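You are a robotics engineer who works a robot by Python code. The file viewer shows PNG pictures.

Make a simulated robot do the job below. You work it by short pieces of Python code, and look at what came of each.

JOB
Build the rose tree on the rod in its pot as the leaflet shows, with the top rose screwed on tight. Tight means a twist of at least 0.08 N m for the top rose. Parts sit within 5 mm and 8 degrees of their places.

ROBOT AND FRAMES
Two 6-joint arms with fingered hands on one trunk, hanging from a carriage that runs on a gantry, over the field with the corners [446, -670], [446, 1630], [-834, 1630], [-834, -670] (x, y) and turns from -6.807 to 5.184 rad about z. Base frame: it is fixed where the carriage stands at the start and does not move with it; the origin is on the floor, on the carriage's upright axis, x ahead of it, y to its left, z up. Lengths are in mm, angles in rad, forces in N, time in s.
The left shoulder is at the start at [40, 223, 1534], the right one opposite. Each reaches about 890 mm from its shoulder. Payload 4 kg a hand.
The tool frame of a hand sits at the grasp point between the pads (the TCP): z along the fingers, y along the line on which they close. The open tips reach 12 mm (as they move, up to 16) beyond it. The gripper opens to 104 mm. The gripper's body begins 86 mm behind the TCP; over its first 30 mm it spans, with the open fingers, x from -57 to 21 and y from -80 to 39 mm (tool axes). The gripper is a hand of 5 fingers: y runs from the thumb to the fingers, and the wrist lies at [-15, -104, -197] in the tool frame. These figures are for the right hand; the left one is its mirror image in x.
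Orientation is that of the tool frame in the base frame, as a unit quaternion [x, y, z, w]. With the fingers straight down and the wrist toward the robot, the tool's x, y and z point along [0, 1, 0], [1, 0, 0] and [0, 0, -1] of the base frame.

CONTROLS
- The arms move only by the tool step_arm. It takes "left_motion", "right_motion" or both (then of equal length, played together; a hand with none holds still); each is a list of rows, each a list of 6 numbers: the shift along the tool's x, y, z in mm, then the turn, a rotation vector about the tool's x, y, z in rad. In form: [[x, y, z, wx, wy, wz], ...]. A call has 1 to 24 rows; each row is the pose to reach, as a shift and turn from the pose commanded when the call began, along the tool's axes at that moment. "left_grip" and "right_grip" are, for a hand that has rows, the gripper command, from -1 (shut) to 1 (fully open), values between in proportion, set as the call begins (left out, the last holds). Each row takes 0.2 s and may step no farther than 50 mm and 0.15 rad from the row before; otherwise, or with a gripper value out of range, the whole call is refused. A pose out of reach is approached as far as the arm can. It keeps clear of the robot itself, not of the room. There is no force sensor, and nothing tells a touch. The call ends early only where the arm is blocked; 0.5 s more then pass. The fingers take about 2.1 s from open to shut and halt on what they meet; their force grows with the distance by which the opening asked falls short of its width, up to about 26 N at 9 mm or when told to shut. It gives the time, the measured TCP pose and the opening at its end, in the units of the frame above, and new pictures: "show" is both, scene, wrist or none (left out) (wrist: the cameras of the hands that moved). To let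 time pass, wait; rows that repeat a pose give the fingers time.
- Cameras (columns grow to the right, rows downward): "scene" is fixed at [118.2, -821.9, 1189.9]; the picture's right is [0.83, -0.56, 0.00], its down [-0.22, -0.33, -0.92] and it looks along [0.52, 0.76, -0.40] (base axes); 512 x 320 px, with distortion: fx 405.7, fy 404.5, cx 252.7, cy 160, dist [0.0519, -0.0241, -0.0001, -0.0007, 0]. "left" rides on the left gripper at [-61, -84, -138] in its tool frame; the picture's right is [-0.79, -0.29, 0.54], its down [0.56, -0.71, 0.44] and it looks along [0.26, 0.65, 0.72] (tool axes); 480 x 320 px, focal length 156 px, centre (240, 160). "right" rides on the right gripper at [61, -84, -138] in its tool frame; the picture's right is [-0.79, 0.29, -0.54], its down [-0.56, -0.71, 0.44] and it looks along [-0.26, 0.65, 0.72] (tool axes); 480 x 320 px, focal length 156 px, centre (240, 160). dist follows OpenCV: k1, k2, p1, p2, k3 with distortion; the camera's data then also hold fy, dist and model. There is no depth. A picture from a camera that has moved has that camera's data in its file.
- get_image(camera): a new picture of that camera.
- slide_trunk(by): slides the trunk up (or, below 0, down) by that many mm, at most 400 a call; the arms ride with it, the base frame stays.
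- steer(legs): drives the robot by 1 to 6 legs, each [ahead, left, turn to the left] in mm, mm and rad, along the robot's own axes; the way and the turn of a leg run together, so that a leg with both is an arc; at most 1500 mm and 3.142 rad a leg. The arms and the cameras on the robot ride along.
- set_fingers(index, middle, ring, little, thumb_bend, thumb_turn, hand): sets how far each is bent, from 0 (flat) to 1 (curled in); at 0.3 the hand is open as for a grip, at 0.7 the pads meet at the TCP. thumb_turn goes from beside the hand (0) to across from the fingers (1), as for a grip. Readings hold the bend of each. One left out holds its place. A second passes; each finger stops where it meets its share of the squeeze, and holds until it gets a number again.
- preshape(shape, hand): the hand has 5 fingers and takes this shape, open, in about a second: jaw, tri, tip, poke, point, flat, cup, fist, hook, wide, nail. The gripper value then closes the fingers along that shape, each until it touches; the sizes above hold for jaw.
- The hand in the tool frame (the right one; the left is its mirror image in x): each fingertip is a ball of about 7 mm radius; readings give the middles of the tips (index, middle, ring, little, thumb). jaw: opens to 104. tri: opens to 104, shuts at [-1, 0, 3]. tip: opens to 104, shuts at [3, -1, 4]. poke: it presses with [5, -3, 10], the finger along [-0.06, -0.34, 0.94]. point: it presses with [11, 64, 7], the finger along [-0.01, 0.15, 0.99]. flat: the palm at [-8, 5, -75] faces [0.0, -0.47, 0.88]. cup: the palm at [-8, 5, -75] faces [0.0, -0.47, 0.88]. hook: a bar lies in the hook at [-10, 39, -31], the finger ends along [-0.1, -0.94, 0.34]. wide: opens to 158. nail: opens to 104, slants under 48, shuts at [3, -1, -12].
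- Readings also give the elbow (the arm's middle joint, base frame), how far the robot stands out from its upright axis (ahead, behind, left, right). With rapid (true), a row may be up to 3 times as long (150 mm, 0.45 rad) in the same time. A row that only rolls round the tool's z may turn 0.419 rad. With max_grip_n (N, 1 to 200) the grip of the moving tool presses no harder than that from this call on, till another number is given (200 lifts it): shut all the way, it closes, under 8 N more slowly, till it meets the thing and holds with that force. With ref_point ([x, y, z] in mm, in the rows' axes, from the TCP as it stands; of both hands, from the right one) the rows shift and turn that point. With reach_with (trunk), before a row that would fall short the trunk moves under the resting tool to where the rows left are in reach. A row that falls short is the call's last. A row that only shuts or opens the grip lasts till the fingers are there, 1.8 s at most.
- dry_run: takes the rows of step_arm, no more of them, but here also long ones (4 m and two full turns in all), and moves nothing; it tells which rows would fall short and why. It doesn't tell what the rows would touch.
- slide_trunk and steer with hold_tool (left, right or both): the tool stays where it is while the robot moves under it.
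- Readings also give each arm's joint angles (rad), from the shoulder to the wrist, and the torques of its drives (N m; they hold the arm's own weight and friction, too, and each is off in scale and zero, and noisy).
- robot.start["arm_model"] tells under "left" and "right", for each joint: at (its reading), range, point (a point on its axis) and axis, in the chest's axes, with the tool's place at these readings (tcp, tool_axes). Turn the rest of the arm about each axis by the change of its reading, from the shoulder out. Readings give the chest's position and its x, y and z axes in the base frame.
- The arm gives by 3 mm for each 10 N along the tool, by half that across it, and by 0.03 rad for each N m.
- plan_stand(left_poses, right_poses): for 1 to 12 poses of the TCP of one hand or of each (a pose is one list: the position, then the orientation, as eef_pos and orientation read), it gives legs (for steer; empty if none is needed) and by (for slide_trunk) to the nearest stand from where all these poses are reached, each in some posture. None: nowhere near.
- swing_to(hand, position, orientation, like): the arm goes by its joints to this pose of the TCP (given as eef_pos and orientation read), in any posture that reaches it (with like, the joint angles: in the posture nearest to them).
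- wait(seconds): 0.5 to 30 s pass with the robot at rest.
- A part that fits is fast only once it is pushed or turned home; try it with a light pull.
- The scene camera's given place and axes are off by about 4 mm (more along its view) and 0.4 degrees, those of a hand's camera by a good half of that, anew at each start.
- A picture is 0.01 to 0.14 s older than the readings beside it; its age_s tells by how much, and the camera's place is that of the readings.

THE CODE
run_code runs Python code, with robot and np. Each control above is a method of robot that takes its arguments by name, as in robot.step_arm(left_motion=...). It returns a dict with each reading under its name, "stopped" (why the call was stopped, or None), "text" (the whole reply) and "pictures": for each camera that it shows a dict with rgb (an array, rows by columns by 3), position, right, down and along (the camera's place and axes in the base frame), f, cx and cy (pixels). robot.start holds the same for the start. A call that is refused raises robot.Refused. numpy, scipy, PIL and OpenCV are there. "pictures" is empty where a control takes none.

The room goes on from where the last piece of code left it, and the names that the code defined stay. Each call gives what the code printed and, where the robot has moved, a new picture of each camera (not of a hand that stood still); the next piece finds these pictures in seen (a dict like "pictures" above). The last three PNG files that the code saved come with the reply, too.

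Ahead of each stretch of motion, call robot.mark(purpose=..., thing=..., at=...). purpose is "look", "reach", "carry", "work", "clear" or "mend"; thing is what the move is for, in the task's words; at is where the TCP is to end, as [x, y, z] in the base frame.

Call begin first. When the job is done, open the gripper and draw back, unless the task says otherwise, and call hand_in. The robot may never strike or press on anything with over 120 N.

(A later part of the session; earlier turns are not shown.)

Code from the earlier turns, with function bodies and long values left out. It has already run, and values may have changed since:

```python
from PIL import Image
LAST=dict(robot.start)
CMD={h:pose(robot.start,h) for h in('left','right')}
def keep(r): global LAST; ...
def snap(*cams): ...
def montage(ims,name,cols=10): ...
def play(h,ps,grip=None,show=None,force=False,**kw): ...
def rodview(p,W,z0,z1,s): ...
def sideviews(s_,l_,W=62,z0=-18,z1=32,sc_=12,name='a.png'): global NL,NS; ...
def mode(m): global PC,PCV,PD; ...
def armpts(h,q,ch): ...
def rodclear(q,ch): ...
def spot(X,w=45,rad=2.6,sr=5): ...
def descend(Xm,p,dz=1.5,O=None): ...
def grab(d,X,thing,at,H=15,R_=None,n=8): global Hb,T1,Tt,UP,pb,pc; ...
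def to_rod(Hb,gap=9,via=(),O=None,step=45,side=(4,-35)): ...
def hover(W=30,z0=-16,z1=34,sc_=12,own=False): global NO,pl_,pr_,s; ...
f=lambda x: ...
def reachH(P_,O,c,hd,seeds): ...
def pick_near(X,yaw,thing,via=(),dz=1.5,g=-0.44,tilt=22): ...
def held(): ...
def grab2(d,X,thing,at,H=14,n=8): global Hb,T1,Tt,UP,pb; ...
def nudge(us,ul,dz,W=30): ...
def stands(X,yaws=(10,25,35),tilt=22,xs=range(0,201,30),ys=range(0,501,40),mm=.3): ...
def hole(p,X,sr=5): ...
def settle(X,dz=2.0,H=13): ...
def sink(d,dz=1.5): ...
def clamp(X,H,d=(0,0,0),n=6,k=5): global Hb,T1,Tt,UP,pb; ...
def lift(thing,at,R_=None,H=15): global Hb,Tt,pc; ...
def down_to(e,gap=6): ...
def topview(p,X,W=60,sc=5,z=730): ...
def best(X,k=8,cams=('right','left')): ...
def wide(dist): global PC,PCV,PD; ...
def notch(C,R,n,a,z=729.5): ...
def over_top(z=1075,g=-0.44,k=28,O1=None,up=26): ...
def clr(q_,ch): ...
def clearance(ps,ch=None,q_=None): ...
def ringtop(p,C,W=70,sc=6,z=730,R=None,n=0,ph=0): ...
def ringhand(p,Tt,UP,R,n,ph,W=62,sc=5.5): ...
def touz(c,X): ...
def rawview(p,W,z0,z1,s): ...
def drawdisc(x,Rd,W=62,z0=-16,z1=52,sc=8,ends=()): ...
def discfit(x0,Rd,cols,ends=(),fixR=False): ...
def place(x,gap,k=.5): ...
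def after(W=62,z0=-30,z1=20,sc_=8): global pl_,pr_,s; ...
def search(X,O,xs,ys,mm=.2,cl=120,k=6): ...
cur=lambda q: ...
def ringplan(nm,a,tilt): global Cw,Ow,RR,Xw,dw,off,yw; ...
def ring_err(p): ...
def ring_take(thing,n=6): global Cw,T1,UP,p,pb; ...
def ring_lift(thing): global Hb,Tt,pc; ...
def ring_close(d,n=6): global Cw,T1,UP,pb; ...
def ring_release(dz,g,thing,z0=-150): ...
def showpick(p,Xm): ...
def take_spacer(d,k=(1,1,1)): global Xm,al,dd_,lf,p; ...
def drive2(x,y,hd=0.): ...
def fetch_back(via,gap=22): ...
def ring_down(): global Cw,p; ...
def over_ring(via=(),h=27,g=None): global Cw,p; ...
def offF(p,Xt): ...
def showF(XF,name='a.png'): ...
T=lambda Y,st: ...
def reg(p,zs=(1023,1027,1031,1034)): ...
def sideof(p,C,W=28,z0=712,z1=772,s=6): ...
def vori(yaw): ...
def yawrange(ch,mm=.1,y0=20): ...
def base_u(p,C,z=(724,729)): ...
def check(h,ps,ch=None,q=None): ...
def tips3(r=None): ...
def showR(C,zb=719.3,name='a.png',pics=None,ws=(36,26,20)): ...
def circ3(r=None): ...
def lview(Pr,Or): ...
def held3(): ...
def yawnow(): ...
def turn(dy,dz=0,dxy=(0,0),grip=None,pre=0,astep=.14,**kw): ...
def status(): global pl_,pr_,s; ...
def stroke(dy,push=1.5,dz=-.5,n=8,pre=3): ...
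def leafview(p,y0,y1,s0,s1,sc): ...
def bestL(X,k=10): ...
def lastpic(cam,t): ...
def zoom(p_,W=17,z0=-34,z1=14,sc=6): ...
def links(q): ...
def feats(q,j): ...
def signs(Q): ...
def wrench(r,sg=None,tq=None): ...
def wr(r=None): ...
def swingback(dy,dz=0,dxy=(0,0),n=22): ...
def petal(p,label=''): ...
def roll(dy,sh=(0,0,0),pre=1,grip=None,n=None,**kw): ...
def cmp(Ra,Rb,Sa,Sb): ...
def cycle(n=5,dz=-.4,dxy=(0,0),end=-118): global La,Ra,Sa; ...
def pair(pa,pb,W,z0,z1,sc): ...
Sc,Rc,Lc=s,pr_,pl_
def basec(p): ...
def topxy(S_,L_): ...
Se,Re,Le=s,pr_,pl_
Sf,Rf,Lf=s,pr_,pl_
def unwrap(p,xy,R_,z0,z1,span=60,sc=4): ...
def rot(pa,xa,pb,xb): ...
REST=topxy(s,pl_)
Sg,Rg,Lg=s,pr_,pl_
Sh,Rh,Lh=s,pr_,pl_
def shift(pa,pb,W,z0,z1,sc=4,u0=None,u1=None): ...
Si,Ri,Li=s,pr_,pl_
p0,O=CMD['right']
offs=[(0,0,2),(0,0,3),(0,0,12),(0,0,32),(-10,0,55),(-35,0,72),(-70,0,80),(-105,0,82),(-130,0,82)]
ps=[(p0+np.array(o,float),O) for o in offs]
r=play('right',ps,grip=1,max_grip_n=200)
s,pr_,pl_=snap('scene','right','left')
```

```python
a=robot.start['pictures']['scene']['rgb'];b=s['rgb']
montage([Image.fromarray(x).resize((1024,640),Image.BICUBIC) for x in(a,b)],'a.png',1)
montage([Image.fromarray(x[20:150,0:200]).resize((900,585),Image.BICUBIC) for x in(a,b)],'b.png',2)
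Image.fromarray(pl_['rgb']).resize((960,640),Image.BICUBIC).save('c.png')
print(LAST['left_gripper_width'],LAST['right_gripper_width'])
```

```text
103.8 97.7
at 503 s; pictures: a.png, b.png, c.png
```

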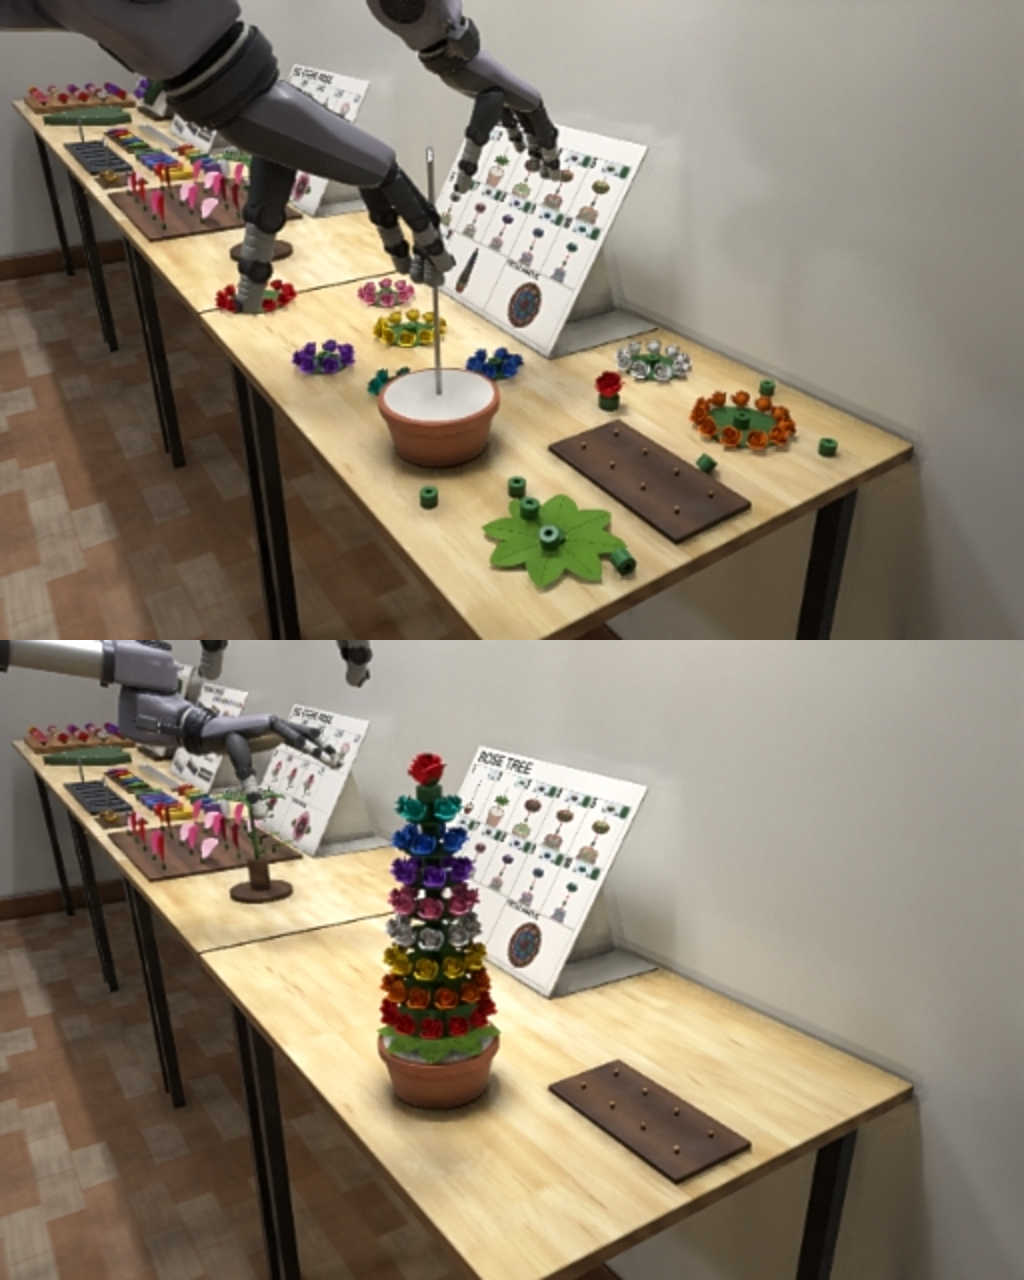

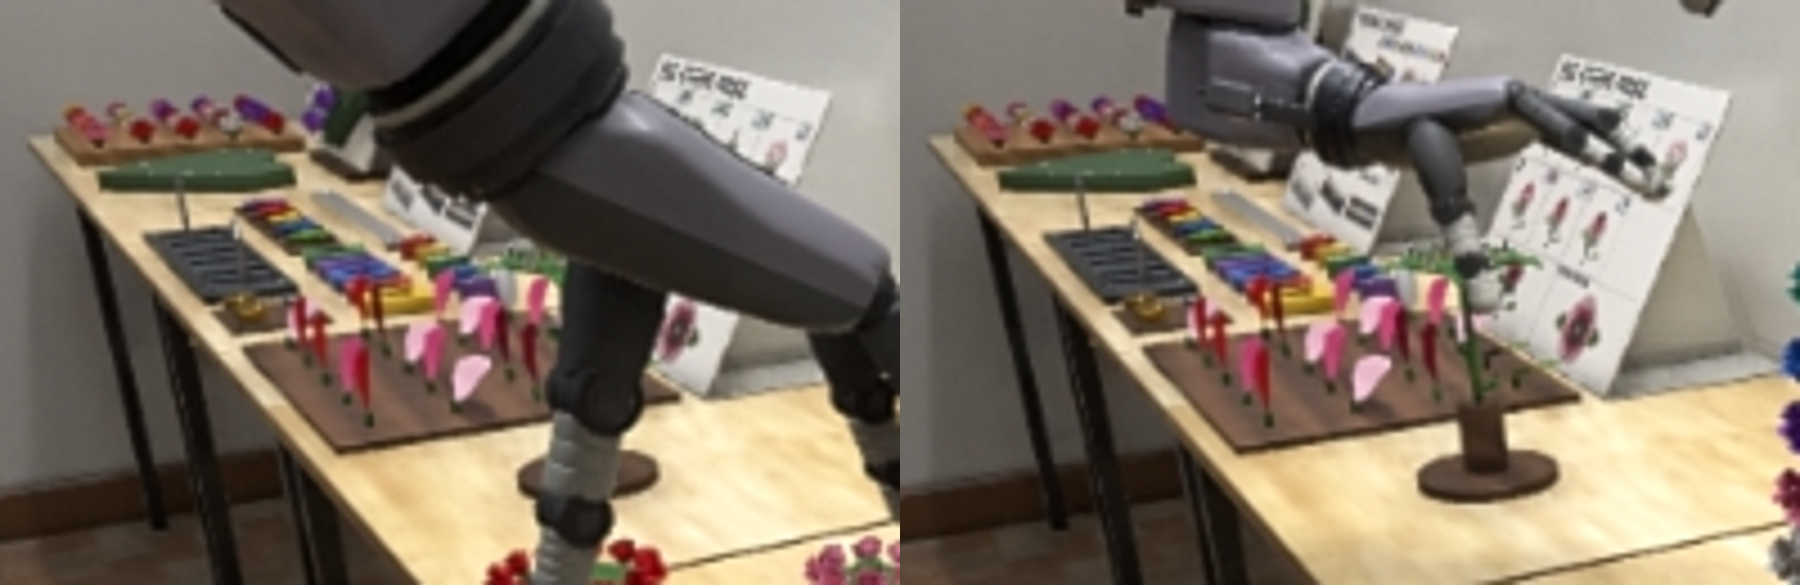

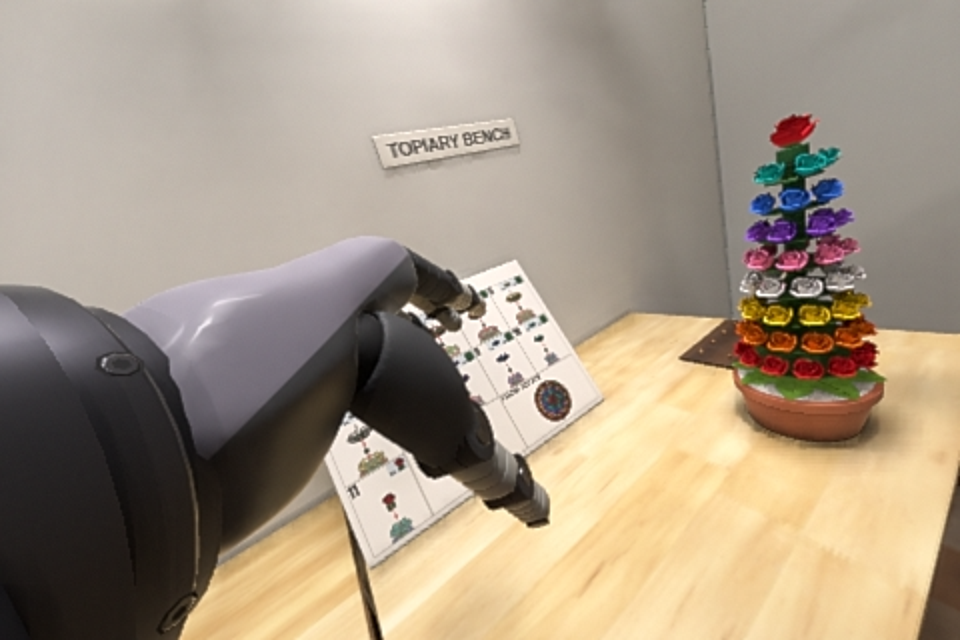

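Request:
hand_in()

```text
Handed in.
```

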